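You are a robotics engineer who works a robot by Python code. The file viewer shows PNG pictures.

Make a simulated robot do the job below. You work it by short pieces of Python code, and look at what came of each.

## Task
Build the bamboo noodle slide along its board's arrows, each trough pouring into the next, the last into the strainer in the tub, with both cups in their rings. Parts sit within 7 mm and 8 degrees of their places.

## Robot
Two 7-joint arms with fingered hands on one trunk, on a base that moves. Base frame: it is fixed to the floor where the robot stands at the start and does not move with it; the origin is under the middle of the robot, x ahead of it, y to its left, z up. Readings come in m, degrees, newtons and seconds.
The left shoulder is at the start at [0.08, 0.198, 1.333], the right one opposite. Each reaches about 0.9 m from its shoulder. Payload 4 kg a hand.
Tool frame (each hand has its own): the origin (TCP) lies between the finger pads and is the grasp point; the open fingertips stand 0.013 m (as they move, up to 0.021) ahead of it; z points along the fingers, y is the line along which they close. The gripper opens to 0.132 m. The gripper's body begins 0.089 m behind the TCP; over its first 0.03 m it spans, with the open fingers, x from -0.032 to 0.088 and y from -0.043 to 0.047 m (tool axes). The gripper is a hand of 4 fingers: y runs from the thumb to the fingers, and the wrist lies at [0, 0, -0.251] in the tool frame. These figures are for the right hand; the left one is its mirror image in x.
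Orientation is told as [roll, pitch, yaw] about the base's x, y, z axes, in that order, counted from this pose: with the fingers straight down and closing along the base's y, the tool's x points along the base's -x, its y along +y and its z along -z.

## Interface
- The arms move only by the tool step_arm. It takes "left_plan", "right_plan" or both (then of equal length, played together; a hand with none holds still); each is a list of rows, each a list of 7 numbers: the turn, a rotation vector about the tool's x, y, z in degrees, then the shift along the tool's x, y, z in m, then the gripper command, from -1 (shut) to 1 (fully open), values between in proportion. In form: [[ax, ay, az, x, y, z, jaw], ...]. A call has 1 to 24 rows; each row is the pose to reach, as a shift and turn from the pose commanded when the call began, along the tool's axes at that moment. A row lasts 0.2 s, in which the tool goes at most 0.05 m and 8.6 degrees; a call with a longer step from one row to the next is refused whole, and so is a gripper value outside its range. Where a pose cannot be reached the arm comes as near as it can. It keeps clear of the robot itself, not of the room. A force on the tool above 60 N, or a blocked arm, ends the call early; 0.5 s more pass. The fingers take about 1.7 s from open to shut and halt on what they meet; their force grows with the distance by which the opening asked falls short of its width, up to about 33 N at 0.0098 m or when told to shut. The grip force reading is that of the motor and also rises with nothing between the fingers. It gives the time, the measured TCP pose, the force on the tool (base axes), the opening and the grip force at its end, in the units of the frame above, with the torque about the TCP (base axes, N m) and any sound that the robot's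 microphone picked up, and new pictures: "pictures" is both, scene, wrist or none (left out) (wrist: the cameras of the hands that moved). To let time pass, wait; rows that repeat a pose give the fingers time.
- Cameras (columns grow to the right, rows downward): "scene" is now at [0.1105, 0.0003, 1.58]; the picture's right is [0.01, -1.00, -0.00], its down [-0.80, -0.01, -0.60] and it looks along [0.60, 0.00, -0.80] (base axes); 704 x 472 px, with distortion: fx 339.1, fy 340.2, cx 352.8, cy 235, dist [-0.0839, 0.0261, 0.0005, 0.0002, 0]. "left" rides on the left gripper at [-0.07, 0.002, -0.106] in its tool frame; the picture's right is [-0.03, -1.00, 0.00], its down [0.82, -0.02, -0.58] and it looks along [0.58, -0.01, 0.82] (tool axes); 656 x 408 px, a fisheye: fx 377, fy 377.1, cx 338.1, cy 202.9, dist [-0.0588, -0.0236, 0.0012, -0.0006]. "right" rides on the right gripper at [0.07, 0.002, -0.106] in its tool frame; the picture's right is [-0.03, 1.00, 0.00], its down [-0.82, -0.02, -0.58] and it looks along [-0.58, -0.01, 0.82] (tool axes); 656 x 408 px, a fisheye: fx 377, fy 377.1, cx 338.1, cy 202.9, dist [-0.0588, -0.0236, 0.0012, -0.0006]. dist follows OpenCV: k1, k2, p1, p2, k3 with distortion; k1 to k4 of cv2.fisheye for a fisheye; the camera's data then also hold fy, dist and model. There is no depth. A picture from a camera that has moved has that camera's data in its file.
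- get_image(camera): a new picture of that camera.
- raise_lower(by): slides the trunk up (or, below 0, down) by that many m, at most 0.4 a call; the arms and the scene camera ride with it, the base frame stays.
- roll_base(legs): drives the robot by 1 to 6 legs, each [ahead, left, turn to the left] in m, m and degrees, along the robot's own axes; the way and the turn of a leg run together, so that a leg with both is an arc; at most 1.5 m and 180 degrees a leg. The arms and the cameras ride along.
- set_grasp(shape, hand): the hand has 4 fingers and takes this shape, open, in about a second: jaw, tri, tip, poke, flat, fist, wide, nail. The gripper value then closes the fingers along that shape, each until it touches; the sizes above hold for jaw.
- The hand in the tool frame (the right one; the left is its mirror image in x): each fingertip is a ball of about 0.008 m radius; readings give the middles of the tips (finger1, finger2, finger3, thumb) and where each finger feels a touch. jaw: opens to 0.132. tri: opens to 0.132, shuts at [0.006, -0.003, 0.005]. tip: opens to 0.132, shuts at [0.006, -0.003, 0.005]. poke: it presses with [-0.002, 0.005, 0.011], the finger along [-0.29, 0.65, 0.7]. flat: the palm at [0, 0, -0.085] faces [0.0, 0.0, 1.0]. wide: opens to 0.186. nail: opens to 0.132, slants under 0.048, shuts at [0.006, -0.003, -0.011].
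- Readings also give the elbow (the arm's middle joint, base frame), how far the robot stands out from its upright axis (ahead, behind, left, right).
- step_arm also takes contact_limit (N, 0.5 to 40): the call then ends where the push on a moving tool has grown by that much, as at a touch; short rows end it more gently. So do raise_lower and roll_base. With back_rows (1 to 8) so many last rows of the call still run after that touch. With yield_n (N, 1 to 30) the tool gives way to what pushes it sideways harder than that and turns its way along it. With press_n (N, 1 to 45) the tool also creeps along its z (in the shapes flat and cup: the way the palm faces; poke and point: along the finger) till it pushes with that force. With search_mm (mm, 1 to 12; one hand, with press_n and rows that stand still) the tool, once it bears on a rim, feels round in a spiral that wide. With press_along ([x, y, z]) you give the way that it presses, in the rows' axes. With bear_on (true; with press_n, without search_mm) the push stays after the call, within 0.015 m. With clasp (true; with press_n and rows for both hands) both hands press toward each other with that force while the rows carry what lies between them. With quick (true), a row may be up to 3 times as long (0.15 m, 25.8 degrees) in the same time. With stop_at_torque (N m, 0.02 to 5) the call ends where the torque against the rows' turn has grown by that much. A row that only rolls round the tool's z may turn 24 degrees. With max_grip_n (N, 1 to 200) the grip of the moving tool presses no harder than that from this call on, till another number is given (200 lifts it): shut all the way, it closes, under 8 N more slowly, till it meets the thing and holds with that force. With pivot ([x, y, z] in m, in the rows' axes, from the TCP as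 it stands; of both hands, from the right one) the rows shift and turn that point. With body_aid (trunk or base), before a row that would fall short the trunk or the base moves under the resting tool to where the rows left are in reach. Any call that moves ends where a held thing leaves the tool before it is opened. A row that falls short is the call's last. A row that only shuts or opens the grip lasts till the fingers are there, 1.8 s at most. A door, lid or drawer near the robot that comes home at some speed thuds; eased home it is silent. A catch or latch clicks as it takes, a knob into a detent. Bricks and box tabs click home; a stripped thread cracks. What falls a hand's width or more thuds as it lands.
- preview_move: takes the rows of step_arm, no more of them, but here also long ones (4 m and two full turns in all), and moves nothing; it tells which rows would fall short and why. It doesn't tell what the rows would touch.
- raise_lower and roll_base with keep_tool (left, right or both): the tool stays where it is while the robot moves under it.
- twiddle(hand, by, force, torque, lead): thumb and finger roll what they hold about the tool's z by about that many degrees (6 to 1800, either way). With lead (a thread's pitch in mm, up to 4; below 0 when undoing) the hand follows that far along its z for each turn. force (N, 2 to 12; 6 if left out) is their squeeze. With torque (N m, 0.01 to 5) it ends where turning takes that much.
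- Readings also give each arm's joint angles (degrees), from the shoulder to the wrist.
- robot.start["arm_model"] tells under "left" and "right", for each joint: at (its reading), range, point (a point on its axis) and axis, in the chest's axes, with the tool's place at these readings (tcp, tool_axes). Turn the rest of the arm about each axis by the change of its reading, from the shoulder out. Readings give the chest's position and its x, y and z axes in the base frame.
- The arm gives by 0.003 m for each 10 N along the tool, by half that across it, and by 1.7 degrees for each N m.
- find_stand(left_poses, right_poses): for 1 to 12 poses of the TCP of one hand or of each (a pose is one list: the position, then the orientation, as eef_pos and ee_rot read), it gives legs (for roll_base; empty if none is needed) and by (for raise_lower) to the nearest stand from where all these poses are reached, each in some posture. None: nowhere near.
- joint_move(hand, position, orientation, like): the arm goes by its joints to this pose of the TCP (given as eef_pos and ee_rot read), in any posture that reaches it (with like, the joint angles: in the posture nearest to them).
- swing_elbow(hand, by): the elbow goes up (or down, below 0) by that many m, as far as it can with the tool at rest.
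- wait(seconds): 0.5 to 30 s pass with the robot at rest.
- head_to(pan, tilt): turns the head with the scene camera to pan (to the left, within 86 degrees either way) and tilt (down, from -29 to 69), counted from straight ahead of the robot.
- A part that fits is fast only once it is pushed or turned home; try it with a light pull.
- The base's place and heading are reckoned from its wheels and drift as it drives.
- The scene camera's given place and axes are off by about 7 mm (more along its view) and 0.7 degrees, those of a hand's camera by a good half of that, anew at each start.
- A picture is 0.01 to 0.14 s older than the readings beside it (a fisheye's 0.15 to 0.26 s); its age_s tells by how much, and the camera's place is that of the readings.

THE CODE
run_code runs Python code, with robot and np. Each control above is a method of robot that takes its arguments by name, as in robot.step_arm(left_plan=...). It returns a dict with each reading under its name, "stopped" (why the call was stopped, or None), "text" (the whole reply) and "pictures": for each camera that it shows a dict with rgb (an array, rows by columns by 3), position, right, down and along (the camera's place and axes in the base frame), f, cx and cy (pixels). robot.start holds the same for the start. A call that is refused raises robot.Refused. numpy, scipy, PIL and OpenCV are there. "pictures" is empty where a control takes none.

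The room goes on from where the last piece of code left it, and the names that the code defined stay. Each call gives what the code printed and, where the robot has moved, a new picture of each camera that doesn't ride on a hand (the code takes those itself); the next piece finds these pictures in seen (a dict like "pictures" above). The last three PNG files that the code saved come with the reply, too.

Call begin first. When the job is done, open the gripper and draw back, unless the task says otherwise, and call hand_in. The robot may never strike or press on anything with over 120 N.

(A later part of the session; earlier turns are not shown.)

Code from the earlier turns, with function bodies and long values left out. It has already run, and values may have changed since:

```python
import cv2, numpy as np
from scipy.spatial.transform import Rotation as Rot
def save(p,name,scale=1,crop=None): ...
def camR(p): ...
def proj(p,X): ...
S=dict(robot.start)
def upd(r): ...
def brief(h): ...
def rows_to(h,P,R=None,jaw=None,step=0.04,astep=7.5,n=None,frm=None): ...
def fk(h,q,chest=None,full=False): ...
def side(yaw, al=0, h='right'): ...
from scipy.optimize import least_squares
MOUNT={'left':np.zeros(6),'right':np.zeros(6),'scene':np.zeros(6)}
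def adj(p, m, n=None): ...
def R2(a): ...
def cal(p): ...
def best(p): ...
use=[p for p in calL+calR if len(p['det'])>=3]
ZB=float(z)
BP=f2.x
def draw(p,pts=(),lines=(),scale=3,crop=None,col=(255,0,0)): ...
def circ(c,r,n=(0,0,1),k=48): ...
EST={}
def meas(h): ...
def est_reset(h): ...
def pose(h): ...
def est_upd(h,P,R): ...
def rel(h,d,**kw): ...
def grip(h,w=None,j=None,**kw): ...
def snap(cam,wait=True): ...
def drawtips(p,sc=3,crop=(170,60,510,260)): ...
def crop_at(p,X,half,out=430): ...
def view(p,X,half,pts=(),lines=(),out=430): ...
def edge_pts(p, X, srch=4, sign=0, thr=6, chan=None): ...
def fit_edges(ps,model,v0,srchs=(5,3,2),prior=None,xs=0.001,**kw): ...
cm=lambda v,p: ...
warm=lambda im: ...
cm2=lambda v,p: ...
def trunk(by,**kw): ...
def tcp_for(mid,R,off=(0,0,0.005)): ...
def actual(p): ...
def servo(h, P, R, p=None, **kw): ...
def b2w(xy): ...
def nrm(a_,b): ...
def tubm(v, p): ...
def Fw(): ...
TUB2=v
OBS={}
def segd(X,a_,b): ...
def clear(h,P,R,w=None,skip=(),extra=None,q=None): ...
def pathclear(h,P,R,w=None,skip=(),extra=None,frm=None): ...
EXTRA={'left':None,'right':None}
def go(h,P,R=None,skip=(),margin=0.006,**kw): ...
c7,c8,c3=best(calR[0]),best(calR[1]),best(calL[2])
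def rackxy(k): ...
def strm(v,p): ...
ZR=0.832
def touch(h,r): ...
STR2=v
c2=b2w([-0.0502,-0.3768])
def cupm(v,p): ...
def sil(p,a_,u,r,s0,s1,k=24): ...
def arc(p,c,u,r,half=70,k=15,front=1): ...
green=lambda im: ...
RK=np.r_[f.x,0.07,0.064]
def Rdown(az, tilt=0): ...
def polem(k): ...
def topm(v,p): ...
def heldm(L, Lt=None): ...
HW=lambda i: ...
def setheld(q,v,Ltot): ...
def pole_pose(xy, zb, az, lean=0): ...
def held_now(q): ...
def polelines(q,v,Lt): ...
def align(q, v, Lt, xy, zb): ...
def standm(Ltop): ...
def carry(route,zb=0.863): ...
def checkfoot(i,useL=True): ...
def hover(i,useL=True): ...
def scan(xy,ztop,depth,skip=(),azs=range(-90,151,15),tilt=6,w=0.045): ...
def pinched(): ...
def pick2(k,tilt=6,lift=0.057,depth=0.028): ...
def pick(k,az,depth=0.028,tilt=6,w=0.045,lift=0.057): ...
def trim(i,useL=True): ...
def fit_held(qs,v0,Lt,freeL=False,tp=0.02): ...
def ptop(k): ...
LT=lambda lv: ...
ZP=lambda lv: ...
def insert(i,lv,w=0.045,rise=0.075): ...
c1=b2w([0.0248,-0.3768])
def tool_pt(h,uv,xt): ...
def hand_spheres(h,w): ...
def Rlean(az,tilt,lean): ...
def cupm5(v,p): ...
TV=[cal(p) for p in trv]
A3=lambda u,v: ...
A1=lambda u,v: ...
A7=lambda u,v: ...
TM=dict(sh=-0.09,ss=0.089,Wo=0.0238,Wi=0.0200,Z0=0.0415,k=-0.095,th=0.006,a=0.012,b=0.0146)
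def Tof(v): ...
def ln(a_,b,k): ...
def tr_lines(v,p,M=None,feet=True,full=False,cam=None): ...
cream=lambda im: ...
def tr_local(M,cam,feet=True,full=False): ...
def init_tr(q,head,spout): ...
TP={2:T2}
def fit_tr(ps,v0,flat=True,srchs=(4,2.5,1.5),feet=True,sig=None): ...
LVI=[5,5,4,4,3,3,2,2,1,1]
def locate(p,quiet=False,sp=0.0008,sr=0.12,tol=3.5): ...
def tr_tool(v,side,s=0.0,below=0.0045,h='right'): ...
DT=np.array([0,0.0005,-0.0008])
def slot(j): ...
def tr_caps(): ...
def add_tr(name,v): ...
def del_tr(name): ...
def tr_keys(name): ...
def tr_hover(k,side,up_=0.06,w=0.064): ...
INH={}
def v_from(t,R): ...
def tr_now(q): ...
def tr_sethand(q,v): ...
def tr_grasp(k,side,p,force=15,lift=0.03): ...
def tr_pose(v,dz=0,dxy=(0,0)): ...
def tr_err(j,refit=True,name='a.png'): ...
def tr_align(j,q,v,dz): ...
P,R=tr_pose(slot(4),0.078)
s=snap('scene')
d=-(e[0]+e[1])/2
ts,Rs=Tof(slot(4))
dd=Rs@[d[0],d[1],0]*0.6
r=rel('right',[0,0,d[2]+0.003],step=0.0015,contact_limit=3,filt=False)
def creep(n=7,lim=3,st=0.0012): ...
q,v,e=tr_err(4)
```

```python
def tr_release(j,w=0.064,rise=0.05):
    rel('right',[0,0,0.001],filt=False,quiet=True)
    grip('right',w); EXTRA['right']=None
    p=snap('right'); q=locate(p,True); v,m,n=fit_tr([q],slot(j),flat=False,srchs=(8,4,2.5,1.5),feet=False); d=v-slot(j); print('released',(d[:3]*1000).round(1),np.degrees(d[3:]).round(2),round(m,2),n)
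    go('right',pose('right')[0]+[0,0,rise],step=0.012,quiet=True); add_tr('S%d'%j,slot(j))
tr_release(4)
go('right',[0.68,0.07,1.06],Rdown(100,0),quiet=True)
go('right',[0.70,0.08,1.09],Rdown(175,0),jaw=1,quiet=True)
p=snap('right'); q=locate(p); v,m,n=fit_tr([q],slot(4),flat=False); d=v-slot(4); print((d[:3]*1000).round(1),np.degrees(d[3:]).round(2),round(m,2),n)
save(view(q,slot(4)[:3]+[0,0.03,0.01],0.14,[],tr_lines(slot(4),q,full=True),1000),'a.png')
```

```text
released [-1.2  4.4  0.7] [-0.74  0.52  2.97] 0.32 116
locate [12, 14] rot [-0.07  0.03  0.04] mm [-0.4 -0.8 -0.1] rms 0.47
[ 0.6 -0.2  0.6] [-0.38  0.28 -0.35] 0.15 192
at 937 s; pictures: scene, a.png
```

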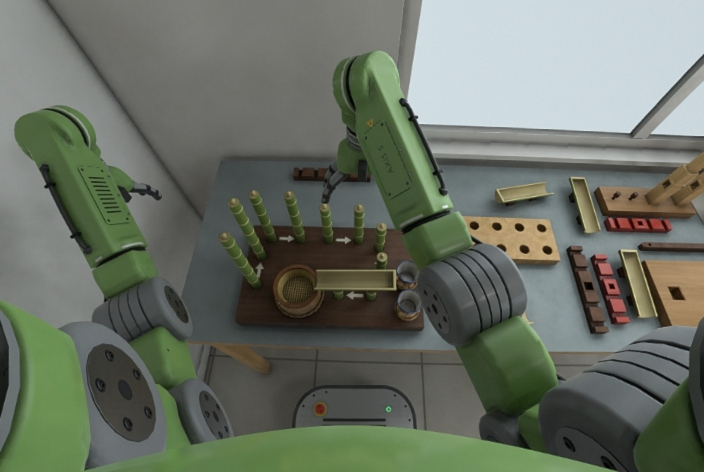

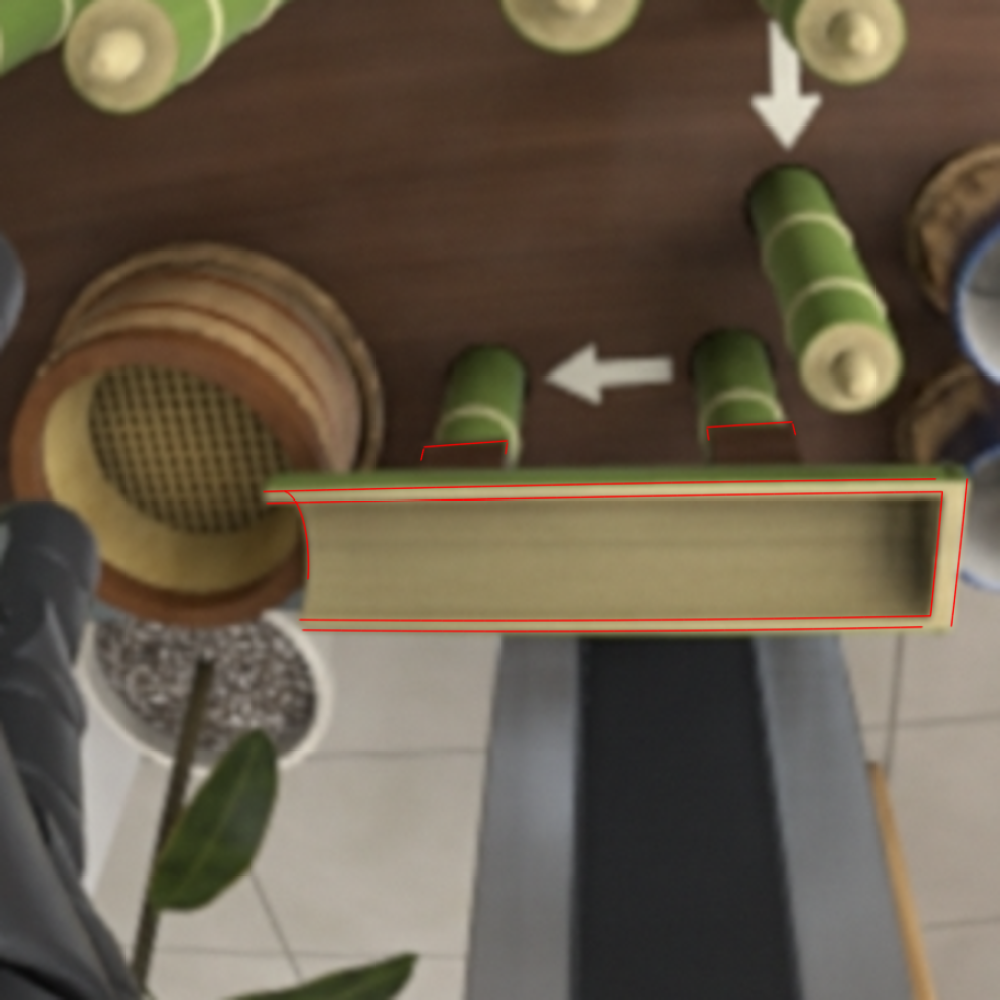

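```python
def rect(c,ang,x0,x1,y0,y1,z,k=40):
    C=np.array([(x0,y0),(x1,y0),(x1,y1),(x0,y1)])@R2(ang).T+c; C=np.c_[C,np.full(4,z)]
    return [ln(C[i],C[(i+1)%4],k)[1:-1] for i in range(4)]
ps_=[best(p) for p in use if p['id'] in(1,2,3,4,5,6,9,10,11,13,14,15)]
BR,m,n=fit_edges(ps_,lambda v,p:rect(BP[:2],BP[2],*v,ZB),[-0.097,0.173,-0.415,0.04],srchs=(6,4,2),chan=lambda im:3*(im[...,2]-0.8*im[...,0])); print('board',BR,m,n)
ps_=[TV[0],TV[1],TV[2],TV[3],TV[4],c7,c8,c3]
RR,m,n=fit_edges(ps_,lambda v,p:rect(RK[:2],RK[2]+v[4],*v[:4],ZR),[-0.03,0.10,-0.286,0.03,0],srchs=(6,4,2),chan=cream); print('rack',RR,m,n)
PLACED={4}
def features():
    Fs=rect(BP[:2],BP[2],*BR,ZB,50)
    for i in range(10):
        if i//2 not in PLACED: Fs.append(circ([*(HW(i)+DT[:2]),ZP(LVI[i])+DT[2]],0.0114,k=32))
    for j in PLACED:
        t,R=Tof(slot(j)); Fs+=[X@R.T+t for X in tr_local(TM,np.zeros(3),False)[:6]]
    for c in(c1,c2): Fs.append(circ([*c,ZB+0.0535],0.0266,k=40))
    Fs+=[circ(STR2[:3],0.0537,k=48),circ(STR2[:3],0.0453,k=48)]
    Fs+=rect(RK[:2],RK[2]+RR[4],*RR[:4],ZR,30)
    return Fs
def occluders():
    E=[]
    for k,(a_,b_,r) in OBS.items():
        if k in('tub','cupA','cupB'): continue
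        if k[0]=='P': b_=np.array(b_)-[0,0,0.016]
        for X in ln(a_,b_,max(2,int(np.linalg.norm(np.array(b_)-a_)/max(r,0.004)))): E.append([*X,r+(0.004 if k[0] in'ST' else 0.001)])
    for c in(c1,c2): E.append([*c,ZB+0.02,0.026])
    E.append([*STR2[:2],ZB+0.0,0.052])
    return np.array(E)
def robot_spheres():
    E=[]
    for h in('left','right'):
        P,R=meas(h); Sx=hand_spheres(h,S[h+'_width'])[:36] ; Sb=hand_spheres(h,0.1)[36:]
        if EXTRA[h] is not None: Sx=np.r_[Sx,EXTRA[h]+[0,0,0,0.002]]
        E.append(np.c_[Sx[:,:3]@R.T+P,Sx[:,3]+0.003]); E.append(np.c_[Sb[:,:3]@R.T+P,Sb[:,3]])
        _,_,pts,_=fk(h,S[h+'_joint angles'],full=True)
        for i,j in((1,2),(2,3),(3,5)): E.append(np.c_[ln(pts[i],pts[j],10),np.full(10,0.07)])
    return np.concatenate(E)
def visible(o,X,E):
    d=X-o; L=np.linalg.norm(d,axis=1); d=d/L[:,None]; C=E[:,:3]-o; keep=np.linalg.norm(C,axis=1)>E[:,3]+0.012; C=C[keep]; r=E[keep,3]
    t=d@C.T; dd=(C**2).sum(1)[None]-t**2
    return ~((dd<r[None]**2)&(t>0)&(t<L[:,None]-0.014)).any(1)
def scene_fit(p,sig,srchs=(4,2.5,2),c=None,show=None,n0=None):
    q=cal(p); E=np.r_[occluders(),p['rob']]; Fs=features(); hh,ww=p['rgb'].shape[:2]; Vs=[]
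    for X in Fs:
        cosang=((X-q['position'])@q['along'])/np.linalg.norm(X-q['position'],axis=1)
        Vs.append(visible(q['position'],X,E)&(cosang>0.55))
    n=np.zeros(6) if n0 is None else n0.copy()
    for sr in srchs:
        qq=adj(p,MOUNT[p['cam']],n); Xs=[];Us=[];Ns=[]
        for X,V in zip(Fs,Vs):
            if V.sum()<3: continue
            g,u,nn=edge_pts(qq,X,sr,chan=cream); g&=V; Xs.append(X[g]);Us.append(u[g]);Ns.append(nn[g])
        Xs,Us,Ns=map(np.concatenate,(Xs,Us,Ns))
        f=least_squares(lambda n:np.r_[((proj(adj(p,MOUNT[p['cam']],n),Xs)-Us)*Ns).sum(1)*0.5,n/sig],n,x_scale=0.001,loss='cauchy',f_scale=0.5); n=f.x
    qq=adj(p,MOUNT[p['cam']],n); e=np.abs(f.fun[:-6]*2)
    if show:
        im=draw(qq,[],[],2)
        for u in proj(qq,Xs): cv2.circle(im,tuple(int(round(k)) for k in (u+.5)*2-.5),1,(255,0,0),-1)
        save(im,show)
    return qq,n,(len(e),round(float(np.median(e)),2))
_snap=snap
def snap(cam,wait=True):
    p=_snap(cam,wait); p['rob']=robot_spheres(); return p
SIG=np.r_[[np.radians(0.15)]*3,[0.0012]*3]
p=snap('right'); qq,n,st=scene_fit(p,SIG,show='a.png'); print(np.degrees(n[:3]),n[3:]*1000,st)
```

```text
board [-0.095   0.1748 -0.4168  0.0393] 0.1543557862209219 1002
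rack [-0.0294  0.1007 -0.2888  0.0302  0.0118] 0.4825252202999354 686
[ 0.09   -0.0278  0.1527] [-1.0151 -0.9931 -0.7232] (487, 0.36)
at 937 s; pictures: scene, a.png
```

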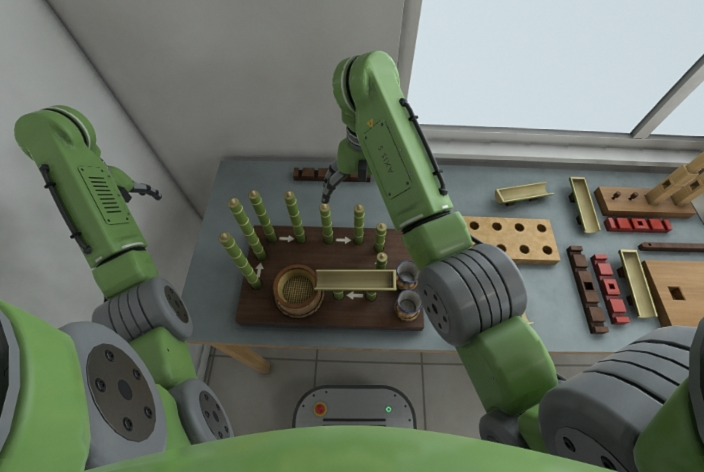

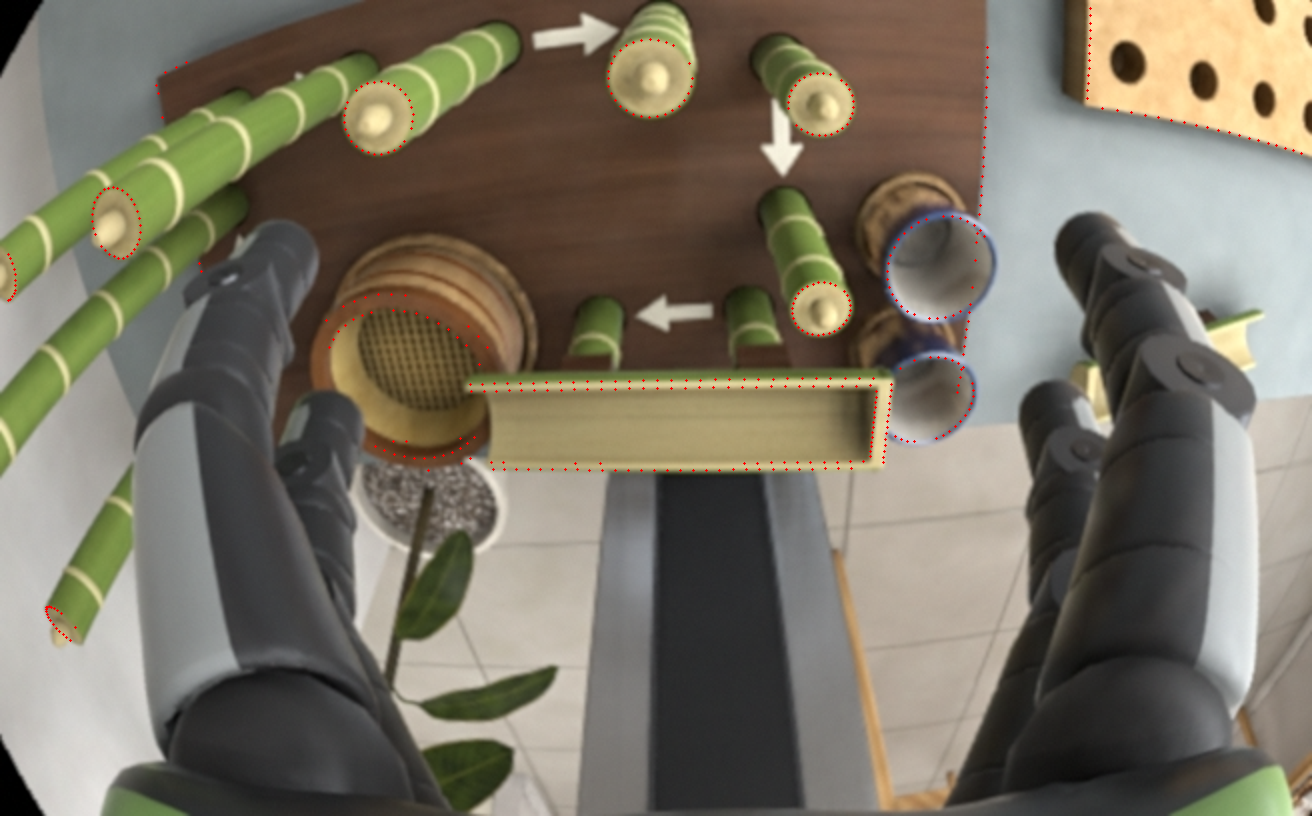

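```python
go('right',[0.70,0.02,1.08],Rdown(100,0),quiet=True)
go('right',[0.68,-0.22,1.05],Rdown(60,0),quiet=True)
go('left',[0.68,0.58,1.18],side(35,65,'left'),jaw=-0.6)
go('left',[0.66,0.63,1.42],side(42,25,'left'))
ms=[]
for i in range(4):
    rel('right',[0.005*(-1)**i,0,0],quiet=True)
    s=snap('scene'); qq,n,st=scene_fit(s,np.r_[[np.radians(0.8)]*3,[0.007]*3],srchs=(7,5,3,2),show='a.png'); 
    R0_=camR(s); m6=np.r_[Rot.from_matrix(R0_.T@camR(qq)).as_rotvec(),R0_.T@(qq['position']-s['position'])]; ms.append(m6); print(np.degrees(m6[:3]),m6[3:]*1000,st)
```

```text
clear (0.1383, 'P0', 47) left pos [0.6808, 0.5791, 1.1818] rot [0.0, -24.8, 35.0] F [0.1, 0.2, 0.5] T [-0.01, 0.01, 0.02] w 0.0323 g 0.0 q [35.5, -11.3, 84.2, 59.6, 128.0, 137.4, -142.2] stop None
clear (0.1883, 'P0', 58) left pos [0.66, 0.6298, 1.4194] rot [0.4, -65.3, 41.4] F [-0.1, -0.1, -0.9] T [0.01, 0.0, -0.03] w 0.0257 g 0.1 q [40.9, -3.9, 83.4, 84.4, 136.8, 122.1, -131.9] stop None
[-0.3992 -0.196  -0.0332] [ 1.2957  6.8442 -1.9986] (680, 0.21)
[-0.38   -0.1818 -0.016 ] [ 1.1423  7.2195 -1.8662] (681, 0.21)
[-0.3746 -0.2186 -0.0148] [ 1.5737  7.3873 -2.1298] (697, 0.22)
[-0.4121 -0.2199 -0.0373] [ 1.6175  6.7637 -2.0656] (692, 0.22)
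at 951 s; pictures: scene, a.png
```

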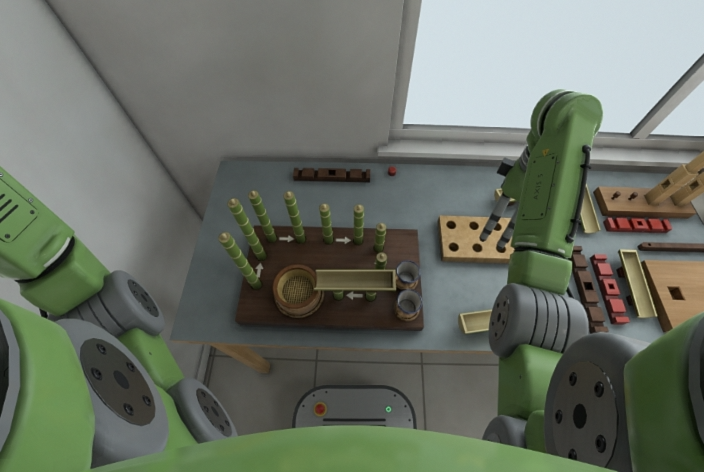

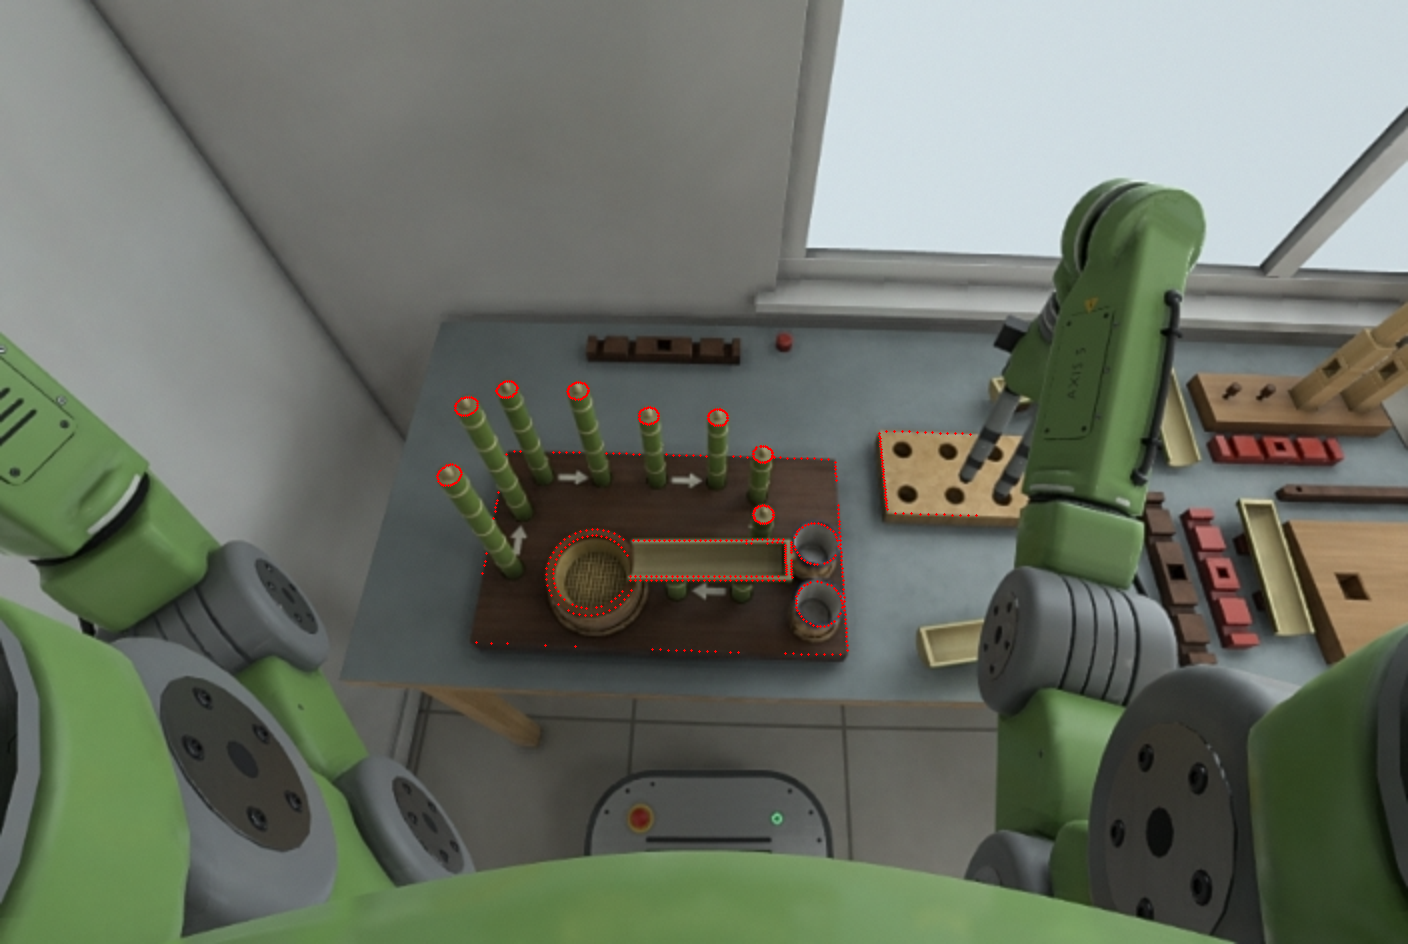

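```python
MOUNT['scene']=np.mean(ms,0)
def shift_world(c,ang,d):
    # apply x -> R(x-c)+c+d to all scene data
    global BP,RK,c1,c2,STR2,TUB2
    f2_=lambda xy:(np.array(xy)-c)@R2(ang).T+c+d; f3=lambda X:np.r_[f2_(np.array(X)[:2]),np.array(X)[2:]]
    BP=np.r_[f2_(BP[:2]),BP[2]+ang]; RK=np.r_[f2_(RK[:2]),RK[2]+ang,RK[3:]]; c1=f2_(c1); c2=f2_(c2); STR2=f3(STR2); TUB2=f3(TUB2)
    for k in OBS: a_,b_,r=OBS[k]; OBS[k]=(f3(a_),f3(b_),r)
    for k in TP: TP[k]=f3(TP[k]); TP[k][3]+=ang
def reloc(show='a.png',wide=True):
    s=snap('scene'); sig=np.r_[np.radians([0.05,0.05,1.0]),0.015,0.015,0.001]
    qq,n,st=scene_fit(s,sig,srchs=(8,5,3,2) if wide else (3,2),show=show); q=cal(s)
    # camera was really at qq in my world: move the world by the inverse, measured at board height
    Rn=camR(q)@camR(qq).T; c=HW(6); X=np.r_[c,ZB+0.1]; Xn=q['position']+Rn@(X-qq['position']); ang=Rot.from_matrix(Rn).as_rotvec()[2]
    print('drift mm',((Xn-X)*1000).round(1),'deg',round(np.degrees(ang),2),st); shift_world(c,ang,(Xn-X)[:2])
def drive(legs):
    r=upd(robot.roll_base(legs=legs)); [est_reset(h) for h in EST]; print('base',S['robot x, y, heading'],S['stopped']); upd(robot.wait(seconds=0.5))
    assert not r['stopped']
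drive([[-0.075,-0.18,0]])
reloc(); reloc(wide=False)
```

```text
base [0.1226, -0.0786, -0.2] None
drift mm [0.6 0.8 0.2] deg -0.04 (730, 0.19)
drift mm [ 0.  -0.   0.2] deg 0.01 (733, 0.2)
at 955 s; pictures: scene, a.png
```

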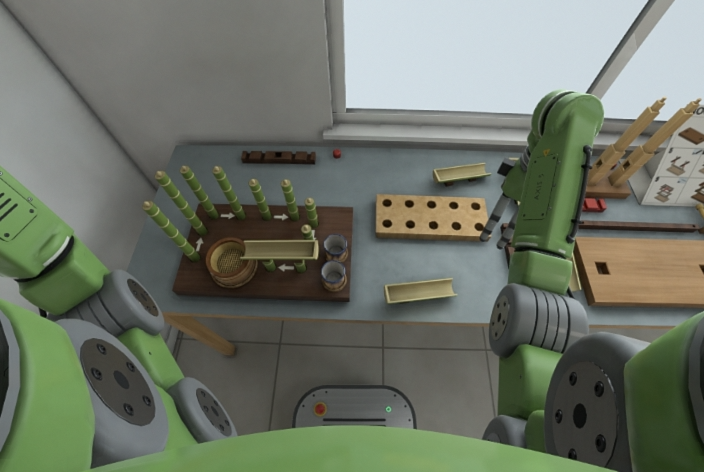

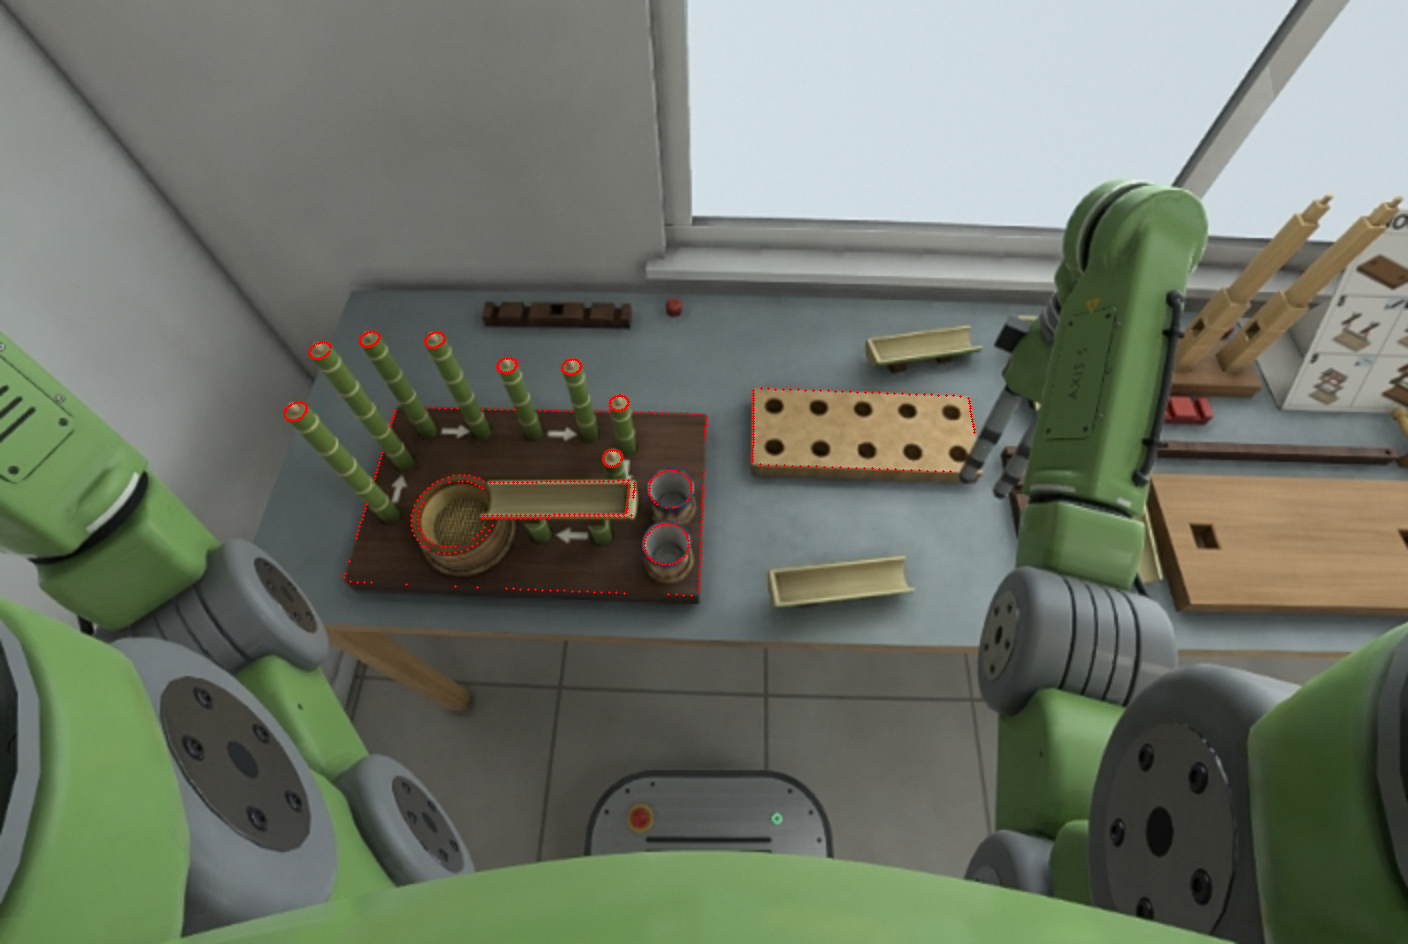

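```python
go('right',[0.58,-0.24,0.98],Rdown(90,3),quiet=True)
pT=tr_hover(1,-1)
```

```text
fit [ 0.5113 -0.2479  0.8011] [-82.56  -0.    -0.  ] 0.27 126 moved mm [-0.9  0.2  0.1]
(0.1491, 'cupA', 2) True [-1.7, -35.4, 61.7, 73.7, 140.9, 125.1, -49.4]
at 958 s; pictures: scene, a.png
```

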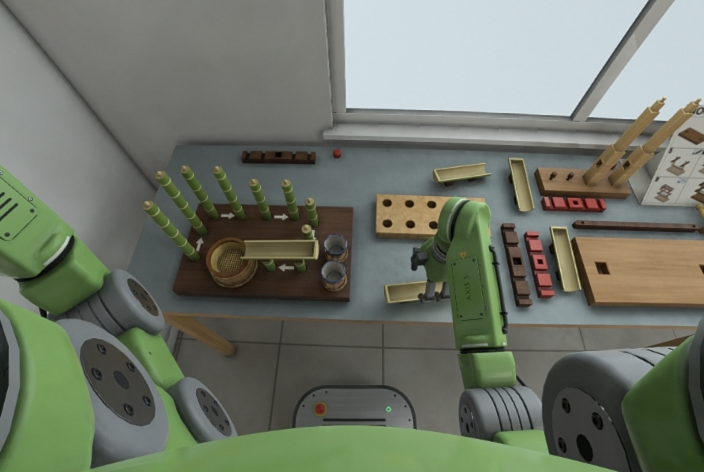

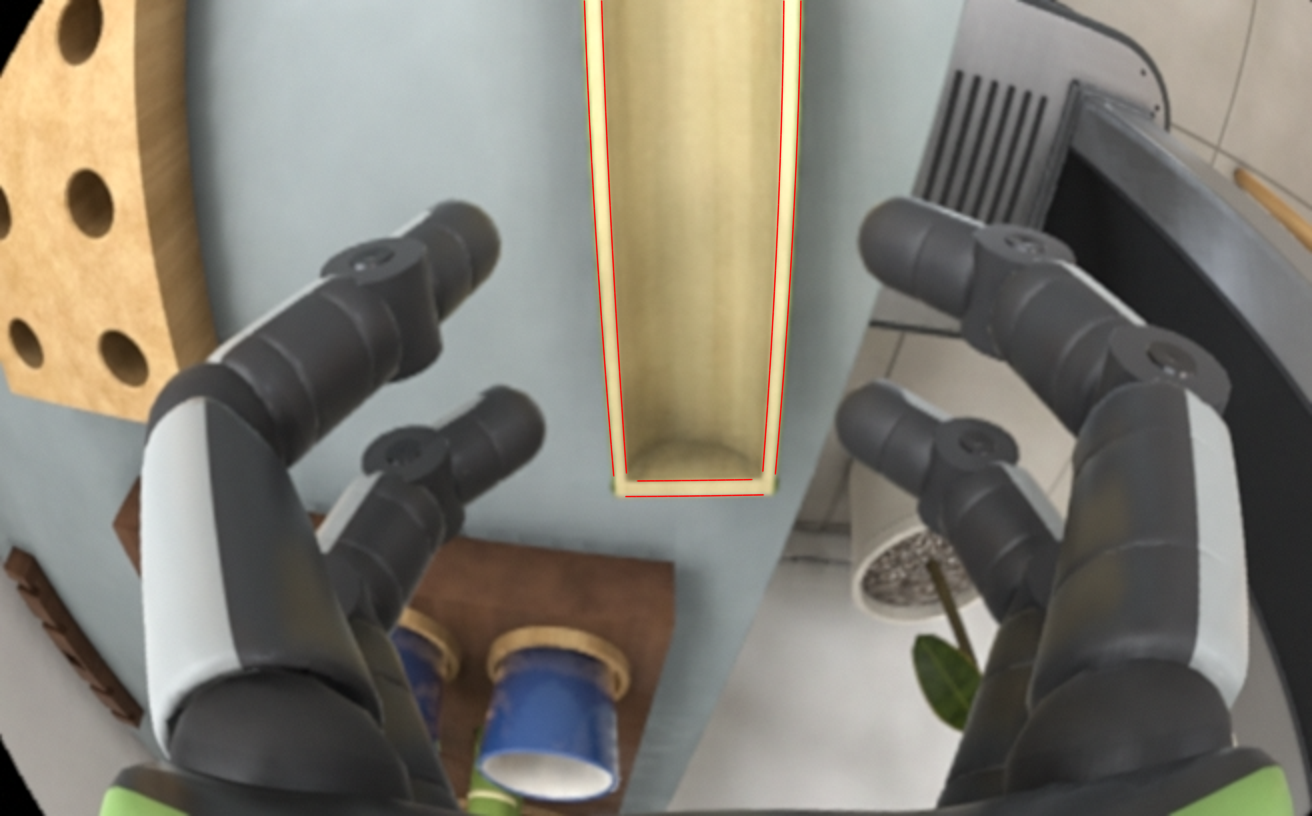

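```python
print(S['right_width'],S['right_fingertips']); grip('right',0.07); print(S['right_width'],S['right_fingertips'])
pT=snap('right')
tr_grasp(1,-1,pT)
```

```text
0.0566 [[0.0181, 0.0343, 0.0045], [-0.0182, 0.0344, 0.0049], [-0.0182, -0.0344, 0.0049], [0.019, -0.0371, 0.0049]]
0.069 [[0.0176, 0.0435, 0.0047], [-0.0189, 0.0434, 0.0063], [-0.0183, -0.0428, 0.0059], [0.0187, -0.0431, 0.0047]]
close fit [ 0.5113 -0.2474  0.8014] [-82.65  -0.01  -0.01] 0.34 128 corr [ 0.4 -0.3 -0.4]
before [ 0.0045 -0.0003  0.0413] 0.8008372729671841
right_fingertips: [[0.0183, 0.0279, 0.0049], [-0.0181, 0.0273, 0.0048], [-0.0177, -0.0284, 0.0049], [0.0187, -0.0275, 0.0047]]
right_touch: [[0.0174, 0.0232, 0.003], [-0.0169, 0.0234, 0.0038], [-0.0184, -0.0233, 0.0039], [0.0182, -0.0232, 0.0028]]
right pos [0.5109, -0.2465, 0.8429] rot [0.1, -5.2, 97.3] F [0.6, 0.0, 0.1] T [0.01, 0.0, 0.02] w 0.0418 g 15.0 q [-1.5, -31.0, 51.8, 71.1, 148.1, 112.9, -42.8] stop None
held [ 0.5135 -0.2497  0.8334] [-83.93   0.55   0.23] 0.26 112 [0.0043 0.001  0.0398] right pos [0.5117, -0.2479, 0.8733] rot [0.1, -5.2, 97.3] F [0.4, -0.3, -0.5] T [-0.02, 0.0, 0.01] w 0.0418 g 15.5 q [-1.2, -33.1, 56.4, 73.0, 144.6, 119.4, -46.3] stop None
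at 968 s; pictures: scene, a.png
```

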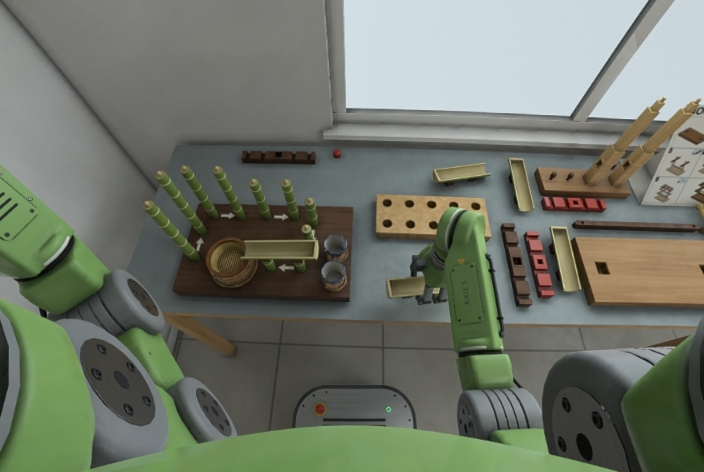

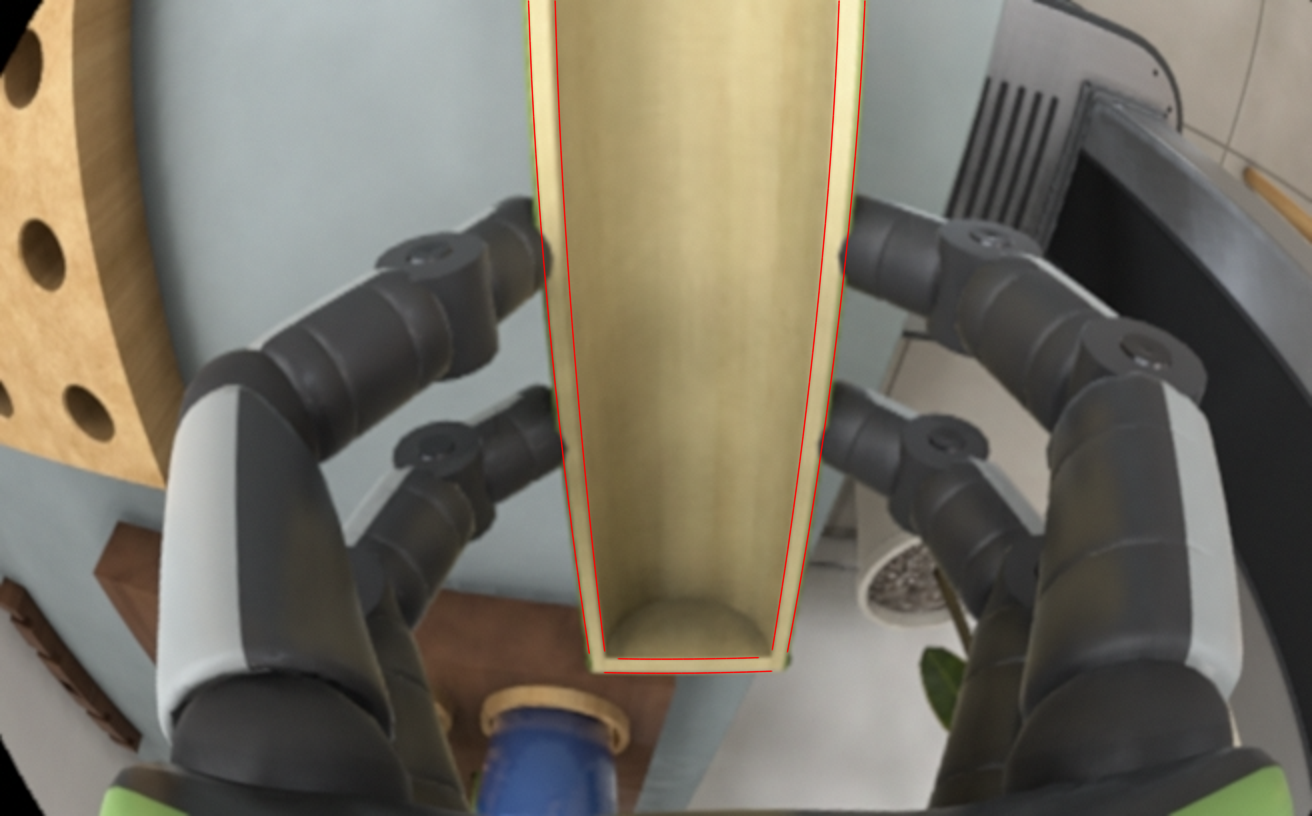

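```python
import inspect
brief('right'); brief('left')
print(TP, INH, list(OBS.keys()) if isinstance(OBS,dict) else len(OBS))
p=snap('scene'); save(p['rgb'],'a.png') if False else None
from PIL import Image
Image.fromarray(p['rgb']).save('a.png')
q=snap('right'); Image.fromarray(q['rgb']).save('b.png')
```

```text
{2: array([ 0.601 , -0.3267,  0.8011,  1.5741, -0.    ,  0.0003]), 3: array([ 0.8923, -0.4151,  0.801 , -1.33  , -0.0001, -0.    ]), 4: array([ 0.8568, -0.5873,  0.801 ,  3.1171,  0.0001, -0.0001]), 5: array([ 0.6014, -0.6508,  0.801 ,  3.0784, -0.0206,  0.0069]), 1: array([ 0.5113, -0.2479,  0.8011, -1.4409, -0.    , -0.    ])} {'t': array([0.0043, 0.001 , 0.0398]), 'R': array([[ 0.9965,  0.019 , -0.0818],
       [ 0.0194, -0.9998,  0.0044],
       [-0.0817, -0.006 , -0.9966]]), 't0': array([ 0.0045, -0.0003,  0.0413]), 'R0': array([[ 0.9959, -0.0027, -0.0902],
       [-0.0027, -1.    ,  0.    ],
       [-0.0902,  0.0002, -0.9959]])} ['tub', 'P0', 'P1', 'P2', 'P3', 'P4', 'P5', 'P6', 'P7', 'P8', 'P9', 'cupA', 'cupB', 'post0', 'post1', 'T3_0', 'T3_1', 'T3_2', 'T3_3', 'T3_4', 'T3_5', 'T3_6', 'T3_7', 'T3_8', 'T3_9', 'T4_0', 'T4_1', 'T4_2', 'T4_3', 'T4_4', 'T4_5', 'T4_6', 'T4_7', 'T4_8', 'T4_9', 'T5_0', 'T5_1', 'T5_2', 'T5_3', 'T5_4', 'T5_5', 'T5_6', 'T5_7', 'T5_8', 'T5_9', 'S4_0', 'S4_1', 'S4_2', 'S4_3', 'S4_4', 'S4_5', 'S4_6', 'S4_7', 'S4_8', 'S4_9']
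at 969 s; pictures: scene, a.png, b.png
```

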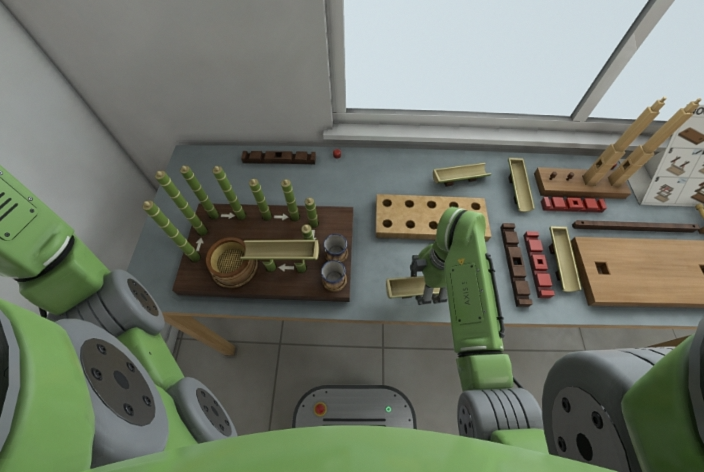

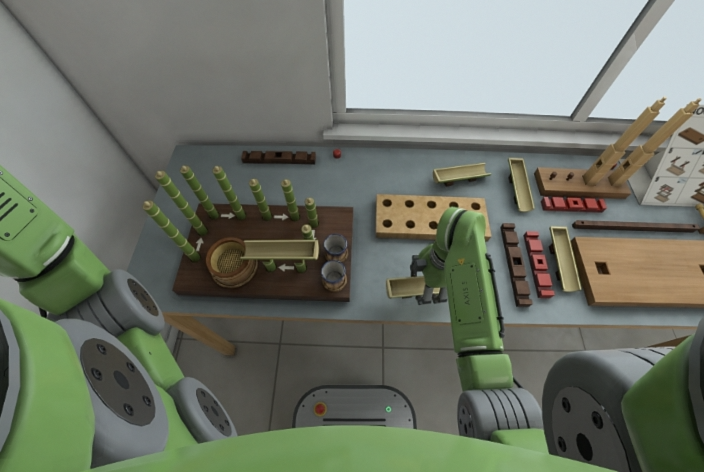

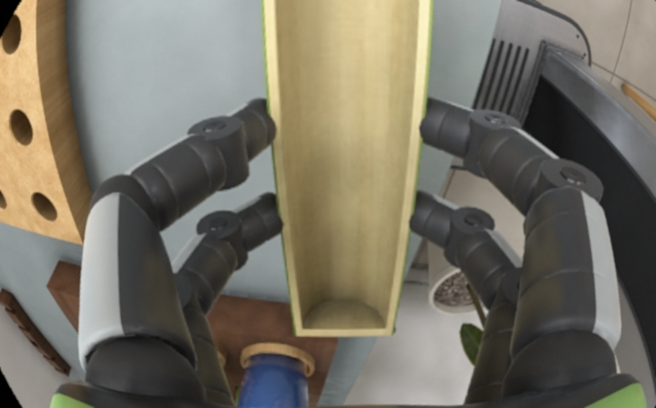

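```python
print(TM,DT); print(brief('right'),S['right_joint angles'])
for j in range(5): print(j,slot(j)[:3].round(4),np.degrees(slot(j)[3]).round(1))
```

```text
{'sh': -0.09, 'ss': 0.09, 'Wo': 0.0237, 'Wi': 0.0199, 'Z0': 0.041, 'k': -0.0875, 'th': 0.0061, 'a': 0.012, 'b': 0.0137} [ 0.      0.0005 -0.0008]
right pos [0.5117, -0.2479, 0.8733] rot [0.1, -5.2, 97.3] F [0.6, 0.3, -0.2] T [0.04, 0.0, 0.0] w 0.0418 g 15.2 q [-1.2, -33.1, 56.4, 73.0, 144.6, 119.4, -46.3] stop None [-1.2, -33.1, 56.4, 73.0, 144.6, 119.4, -46.3]
0 [0.6455 0.3431 1.0837] -2.1
1 [0.7382 0.2796 1.0377] -92.1
2 [0.7326 0.1247 0.9917] -92.1
3 [0.6691 0.032  0.9457] 177.9
4 [0.5764 0.0954 0.8997] 87.9
at 969 s; pictures: none, as the robot has not moved
```

```python
j=3
P,R=tr_pose(slot(j),0.078); print(P)
p0,R0=pose('right')
go('right',[p0[0]+0.03,p0[1],P[2]],step=0.02)
go('right',[0.64,-0.10,P[2]],R,step=0.02,astep=6)
go('right',P,R,step=0.02)
P,R=tr_pose(slot(j),0.03)
print(pathclear('right',P,R,S['right_width'],('P6','P7'),EXTRA['right']))
q,v,e=tr_err(j)
```

```text
[0.6701 0.0308 1.0637]
clear (0.0912, 'cupA', 177) right pos [0.5433, -0.2483, 1.0641] rot [0.0, -5.0, 97.4] F [0.2, -0.8, -0.3] T [-0.02, 0.02, -0.01] w 0.0418 g 14.9 q [-1.2, -38.1, 94.1, 60.6, 115.6, 159.4, -73.9] stop None
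clear (0.1214, 'S4_0', 206) !! far from the commanded pose right [ 0.0562 -0.0615 -0.0047]
right pos [0.6962, -0.1615, 1.059] rot [-1.1, -4.3, -28.1] F [0.5, -0.3, -0.4] T [0.01, -0.01, 0.03] w 0.0418 g 15.4 q [-15.0, 15.8, 43.4, 57.8, 112.0, 152.5, 67.3] stop None
NOT OK right [0.6701 0.0308 1.0637] right hand would fall short: row 6 (row 6: the arm is stretched; short by 0.004 m and 0.0 degrees; the last pose is in reach with the trunk moved by -0.05 m; with body_aid the robot looks for a place from which the rows are in reach)
Traceback (most recent call last):
  File "code111", line 6, in <module>
    go('right',P,R,step=0.02)
    ~~^^^^^^^^^^^^^^^^^^^^^^^
  File "code34", line 43, in go
    if not ok(h,P,R): raise RuntimeError('unreachable')
                      ^^^^^^^^^^^^^^^^^^^^^^^^^^^^^^^^^
RuntimeError: unreachable
at 977 s; pictures: scene
```

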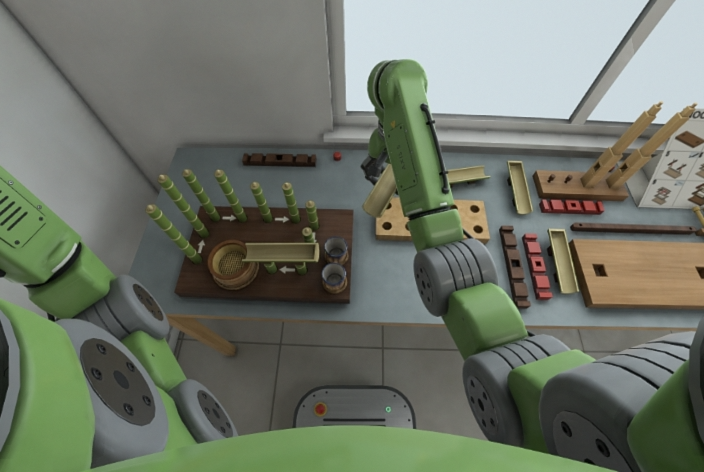

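```python
print(S['text'])
r=upd(robot.wait(seconds=0.5)); print(r['text'])
print(pose('right')); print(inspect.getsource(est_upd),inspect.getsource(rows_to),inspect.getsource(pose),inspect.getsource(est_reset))
q=snap('right'); Image.fromarray(q['rgb']).save('b.png')
```

```text
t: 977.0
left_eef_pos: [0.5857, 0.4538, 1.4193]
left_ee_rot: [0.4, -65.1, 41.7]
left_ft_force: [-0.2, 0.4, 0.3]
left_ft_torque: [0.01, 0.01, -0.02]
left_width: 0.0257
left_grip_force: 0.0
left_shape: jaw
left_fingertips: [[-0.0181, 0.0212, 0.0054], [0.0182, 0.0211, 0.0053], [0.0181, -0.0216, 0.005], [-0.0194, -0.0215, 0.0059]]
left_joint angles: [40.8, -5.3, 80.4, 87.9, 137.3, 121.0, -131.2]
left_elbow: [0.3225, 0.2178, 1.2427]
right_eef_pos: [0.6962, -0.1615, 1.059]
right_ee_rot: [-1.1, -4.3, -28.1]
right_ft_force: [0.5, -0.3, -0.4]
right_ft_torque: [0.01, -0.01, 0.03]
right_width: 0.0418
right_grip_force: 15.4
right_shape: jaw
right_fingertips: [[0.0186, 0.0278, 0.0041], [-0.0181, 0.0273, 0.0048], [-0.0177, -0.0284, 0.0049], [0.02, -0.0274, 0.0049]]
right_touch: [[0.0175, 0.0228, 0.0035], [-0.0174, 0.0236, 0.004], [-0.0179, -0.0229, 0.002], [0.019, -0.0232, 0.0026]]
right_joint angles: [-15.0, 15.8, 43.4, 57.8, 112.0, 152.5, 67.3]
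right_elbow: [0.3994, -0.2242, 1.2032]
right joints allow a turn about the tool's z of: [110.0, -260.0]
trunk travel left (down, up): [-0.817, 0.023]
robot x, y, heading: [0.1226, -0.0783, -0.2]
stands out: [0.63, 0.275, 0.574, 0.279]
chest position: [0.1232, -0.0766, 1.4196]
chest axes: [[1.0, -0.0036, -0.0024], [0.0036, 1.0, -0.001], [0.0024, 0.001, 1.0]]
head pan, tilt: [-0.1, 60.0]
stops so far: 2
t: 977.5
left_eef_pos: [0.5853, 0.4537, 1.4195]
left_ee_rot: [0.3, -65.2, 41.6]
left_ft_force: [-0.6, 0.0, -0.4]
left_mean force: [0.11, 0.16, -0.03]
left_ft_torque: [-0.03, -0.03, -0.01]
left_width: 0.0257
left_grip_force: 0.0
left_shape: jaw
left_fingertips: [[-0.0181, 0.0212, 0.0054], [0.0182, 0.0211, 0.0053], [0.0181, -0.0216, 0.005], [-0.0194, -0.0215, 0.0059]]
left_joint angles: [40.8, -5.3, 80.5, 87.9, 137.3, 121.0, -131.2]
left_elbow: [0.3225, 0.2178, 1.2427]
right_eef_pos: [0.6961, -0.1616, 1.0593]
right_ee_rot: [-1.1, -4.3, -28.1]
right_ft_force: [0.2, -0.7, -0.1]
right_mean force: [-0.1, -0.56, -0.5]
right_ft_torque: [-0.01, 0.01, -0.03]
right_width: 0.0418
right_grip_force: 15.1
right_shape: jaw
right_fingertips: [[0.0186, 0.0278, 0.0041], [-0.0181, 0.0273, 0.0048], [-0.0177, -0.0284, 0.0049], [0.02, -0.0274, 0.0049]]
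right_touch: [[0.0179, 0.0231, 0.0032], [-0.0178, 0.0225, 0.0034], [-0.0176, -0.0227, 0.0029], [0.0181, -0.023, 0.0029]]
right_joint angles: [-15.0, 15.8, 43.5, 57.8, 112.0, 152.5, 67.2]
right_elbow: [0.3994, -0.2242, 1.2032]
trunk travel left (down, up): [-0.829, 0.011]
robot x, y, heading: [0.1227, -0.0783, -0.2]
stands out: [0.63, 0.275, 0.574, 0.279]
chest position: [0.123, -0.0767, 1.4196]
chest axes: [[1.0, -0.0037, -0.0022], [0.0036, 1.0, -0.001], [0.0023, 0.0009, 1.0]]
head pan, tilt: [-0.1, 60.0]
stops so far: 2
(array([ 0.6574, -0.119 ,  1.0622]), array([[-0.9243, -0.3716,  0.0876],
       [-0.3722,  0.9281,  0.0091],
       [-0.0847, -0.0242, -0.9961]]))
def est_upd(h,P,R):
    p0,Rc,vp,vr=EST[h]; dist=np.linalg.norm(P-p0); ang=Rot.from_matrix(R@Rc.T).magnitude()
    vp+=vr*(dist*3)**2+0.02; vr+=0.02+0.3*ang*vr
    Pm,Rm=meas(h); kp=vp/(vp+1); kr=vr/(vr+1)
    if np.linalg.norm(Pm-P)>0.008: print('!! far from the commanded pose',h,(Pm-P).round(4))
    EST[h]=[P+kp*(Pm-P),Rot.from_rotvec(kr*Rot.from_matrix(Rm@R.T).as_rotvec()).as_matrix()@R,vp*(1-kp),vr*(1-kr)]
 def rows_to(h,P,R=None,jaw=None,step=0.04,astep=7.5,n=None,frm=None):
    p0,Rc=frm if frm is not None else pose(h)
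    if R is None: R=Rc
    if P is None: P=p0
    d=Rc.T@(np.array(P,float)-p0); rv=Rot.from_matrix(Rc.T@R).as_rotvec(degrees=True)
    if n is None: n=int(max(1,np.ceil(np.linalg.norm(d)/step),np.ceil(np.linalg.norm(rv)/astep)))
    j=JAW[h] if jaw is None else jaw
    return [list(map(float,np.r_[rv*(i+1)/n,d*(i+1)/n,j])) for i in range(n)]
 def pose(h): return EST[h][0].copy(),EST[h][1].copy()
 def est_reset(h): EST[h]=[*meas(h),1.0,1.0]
at 978 s; pictures: scene, b.png
```

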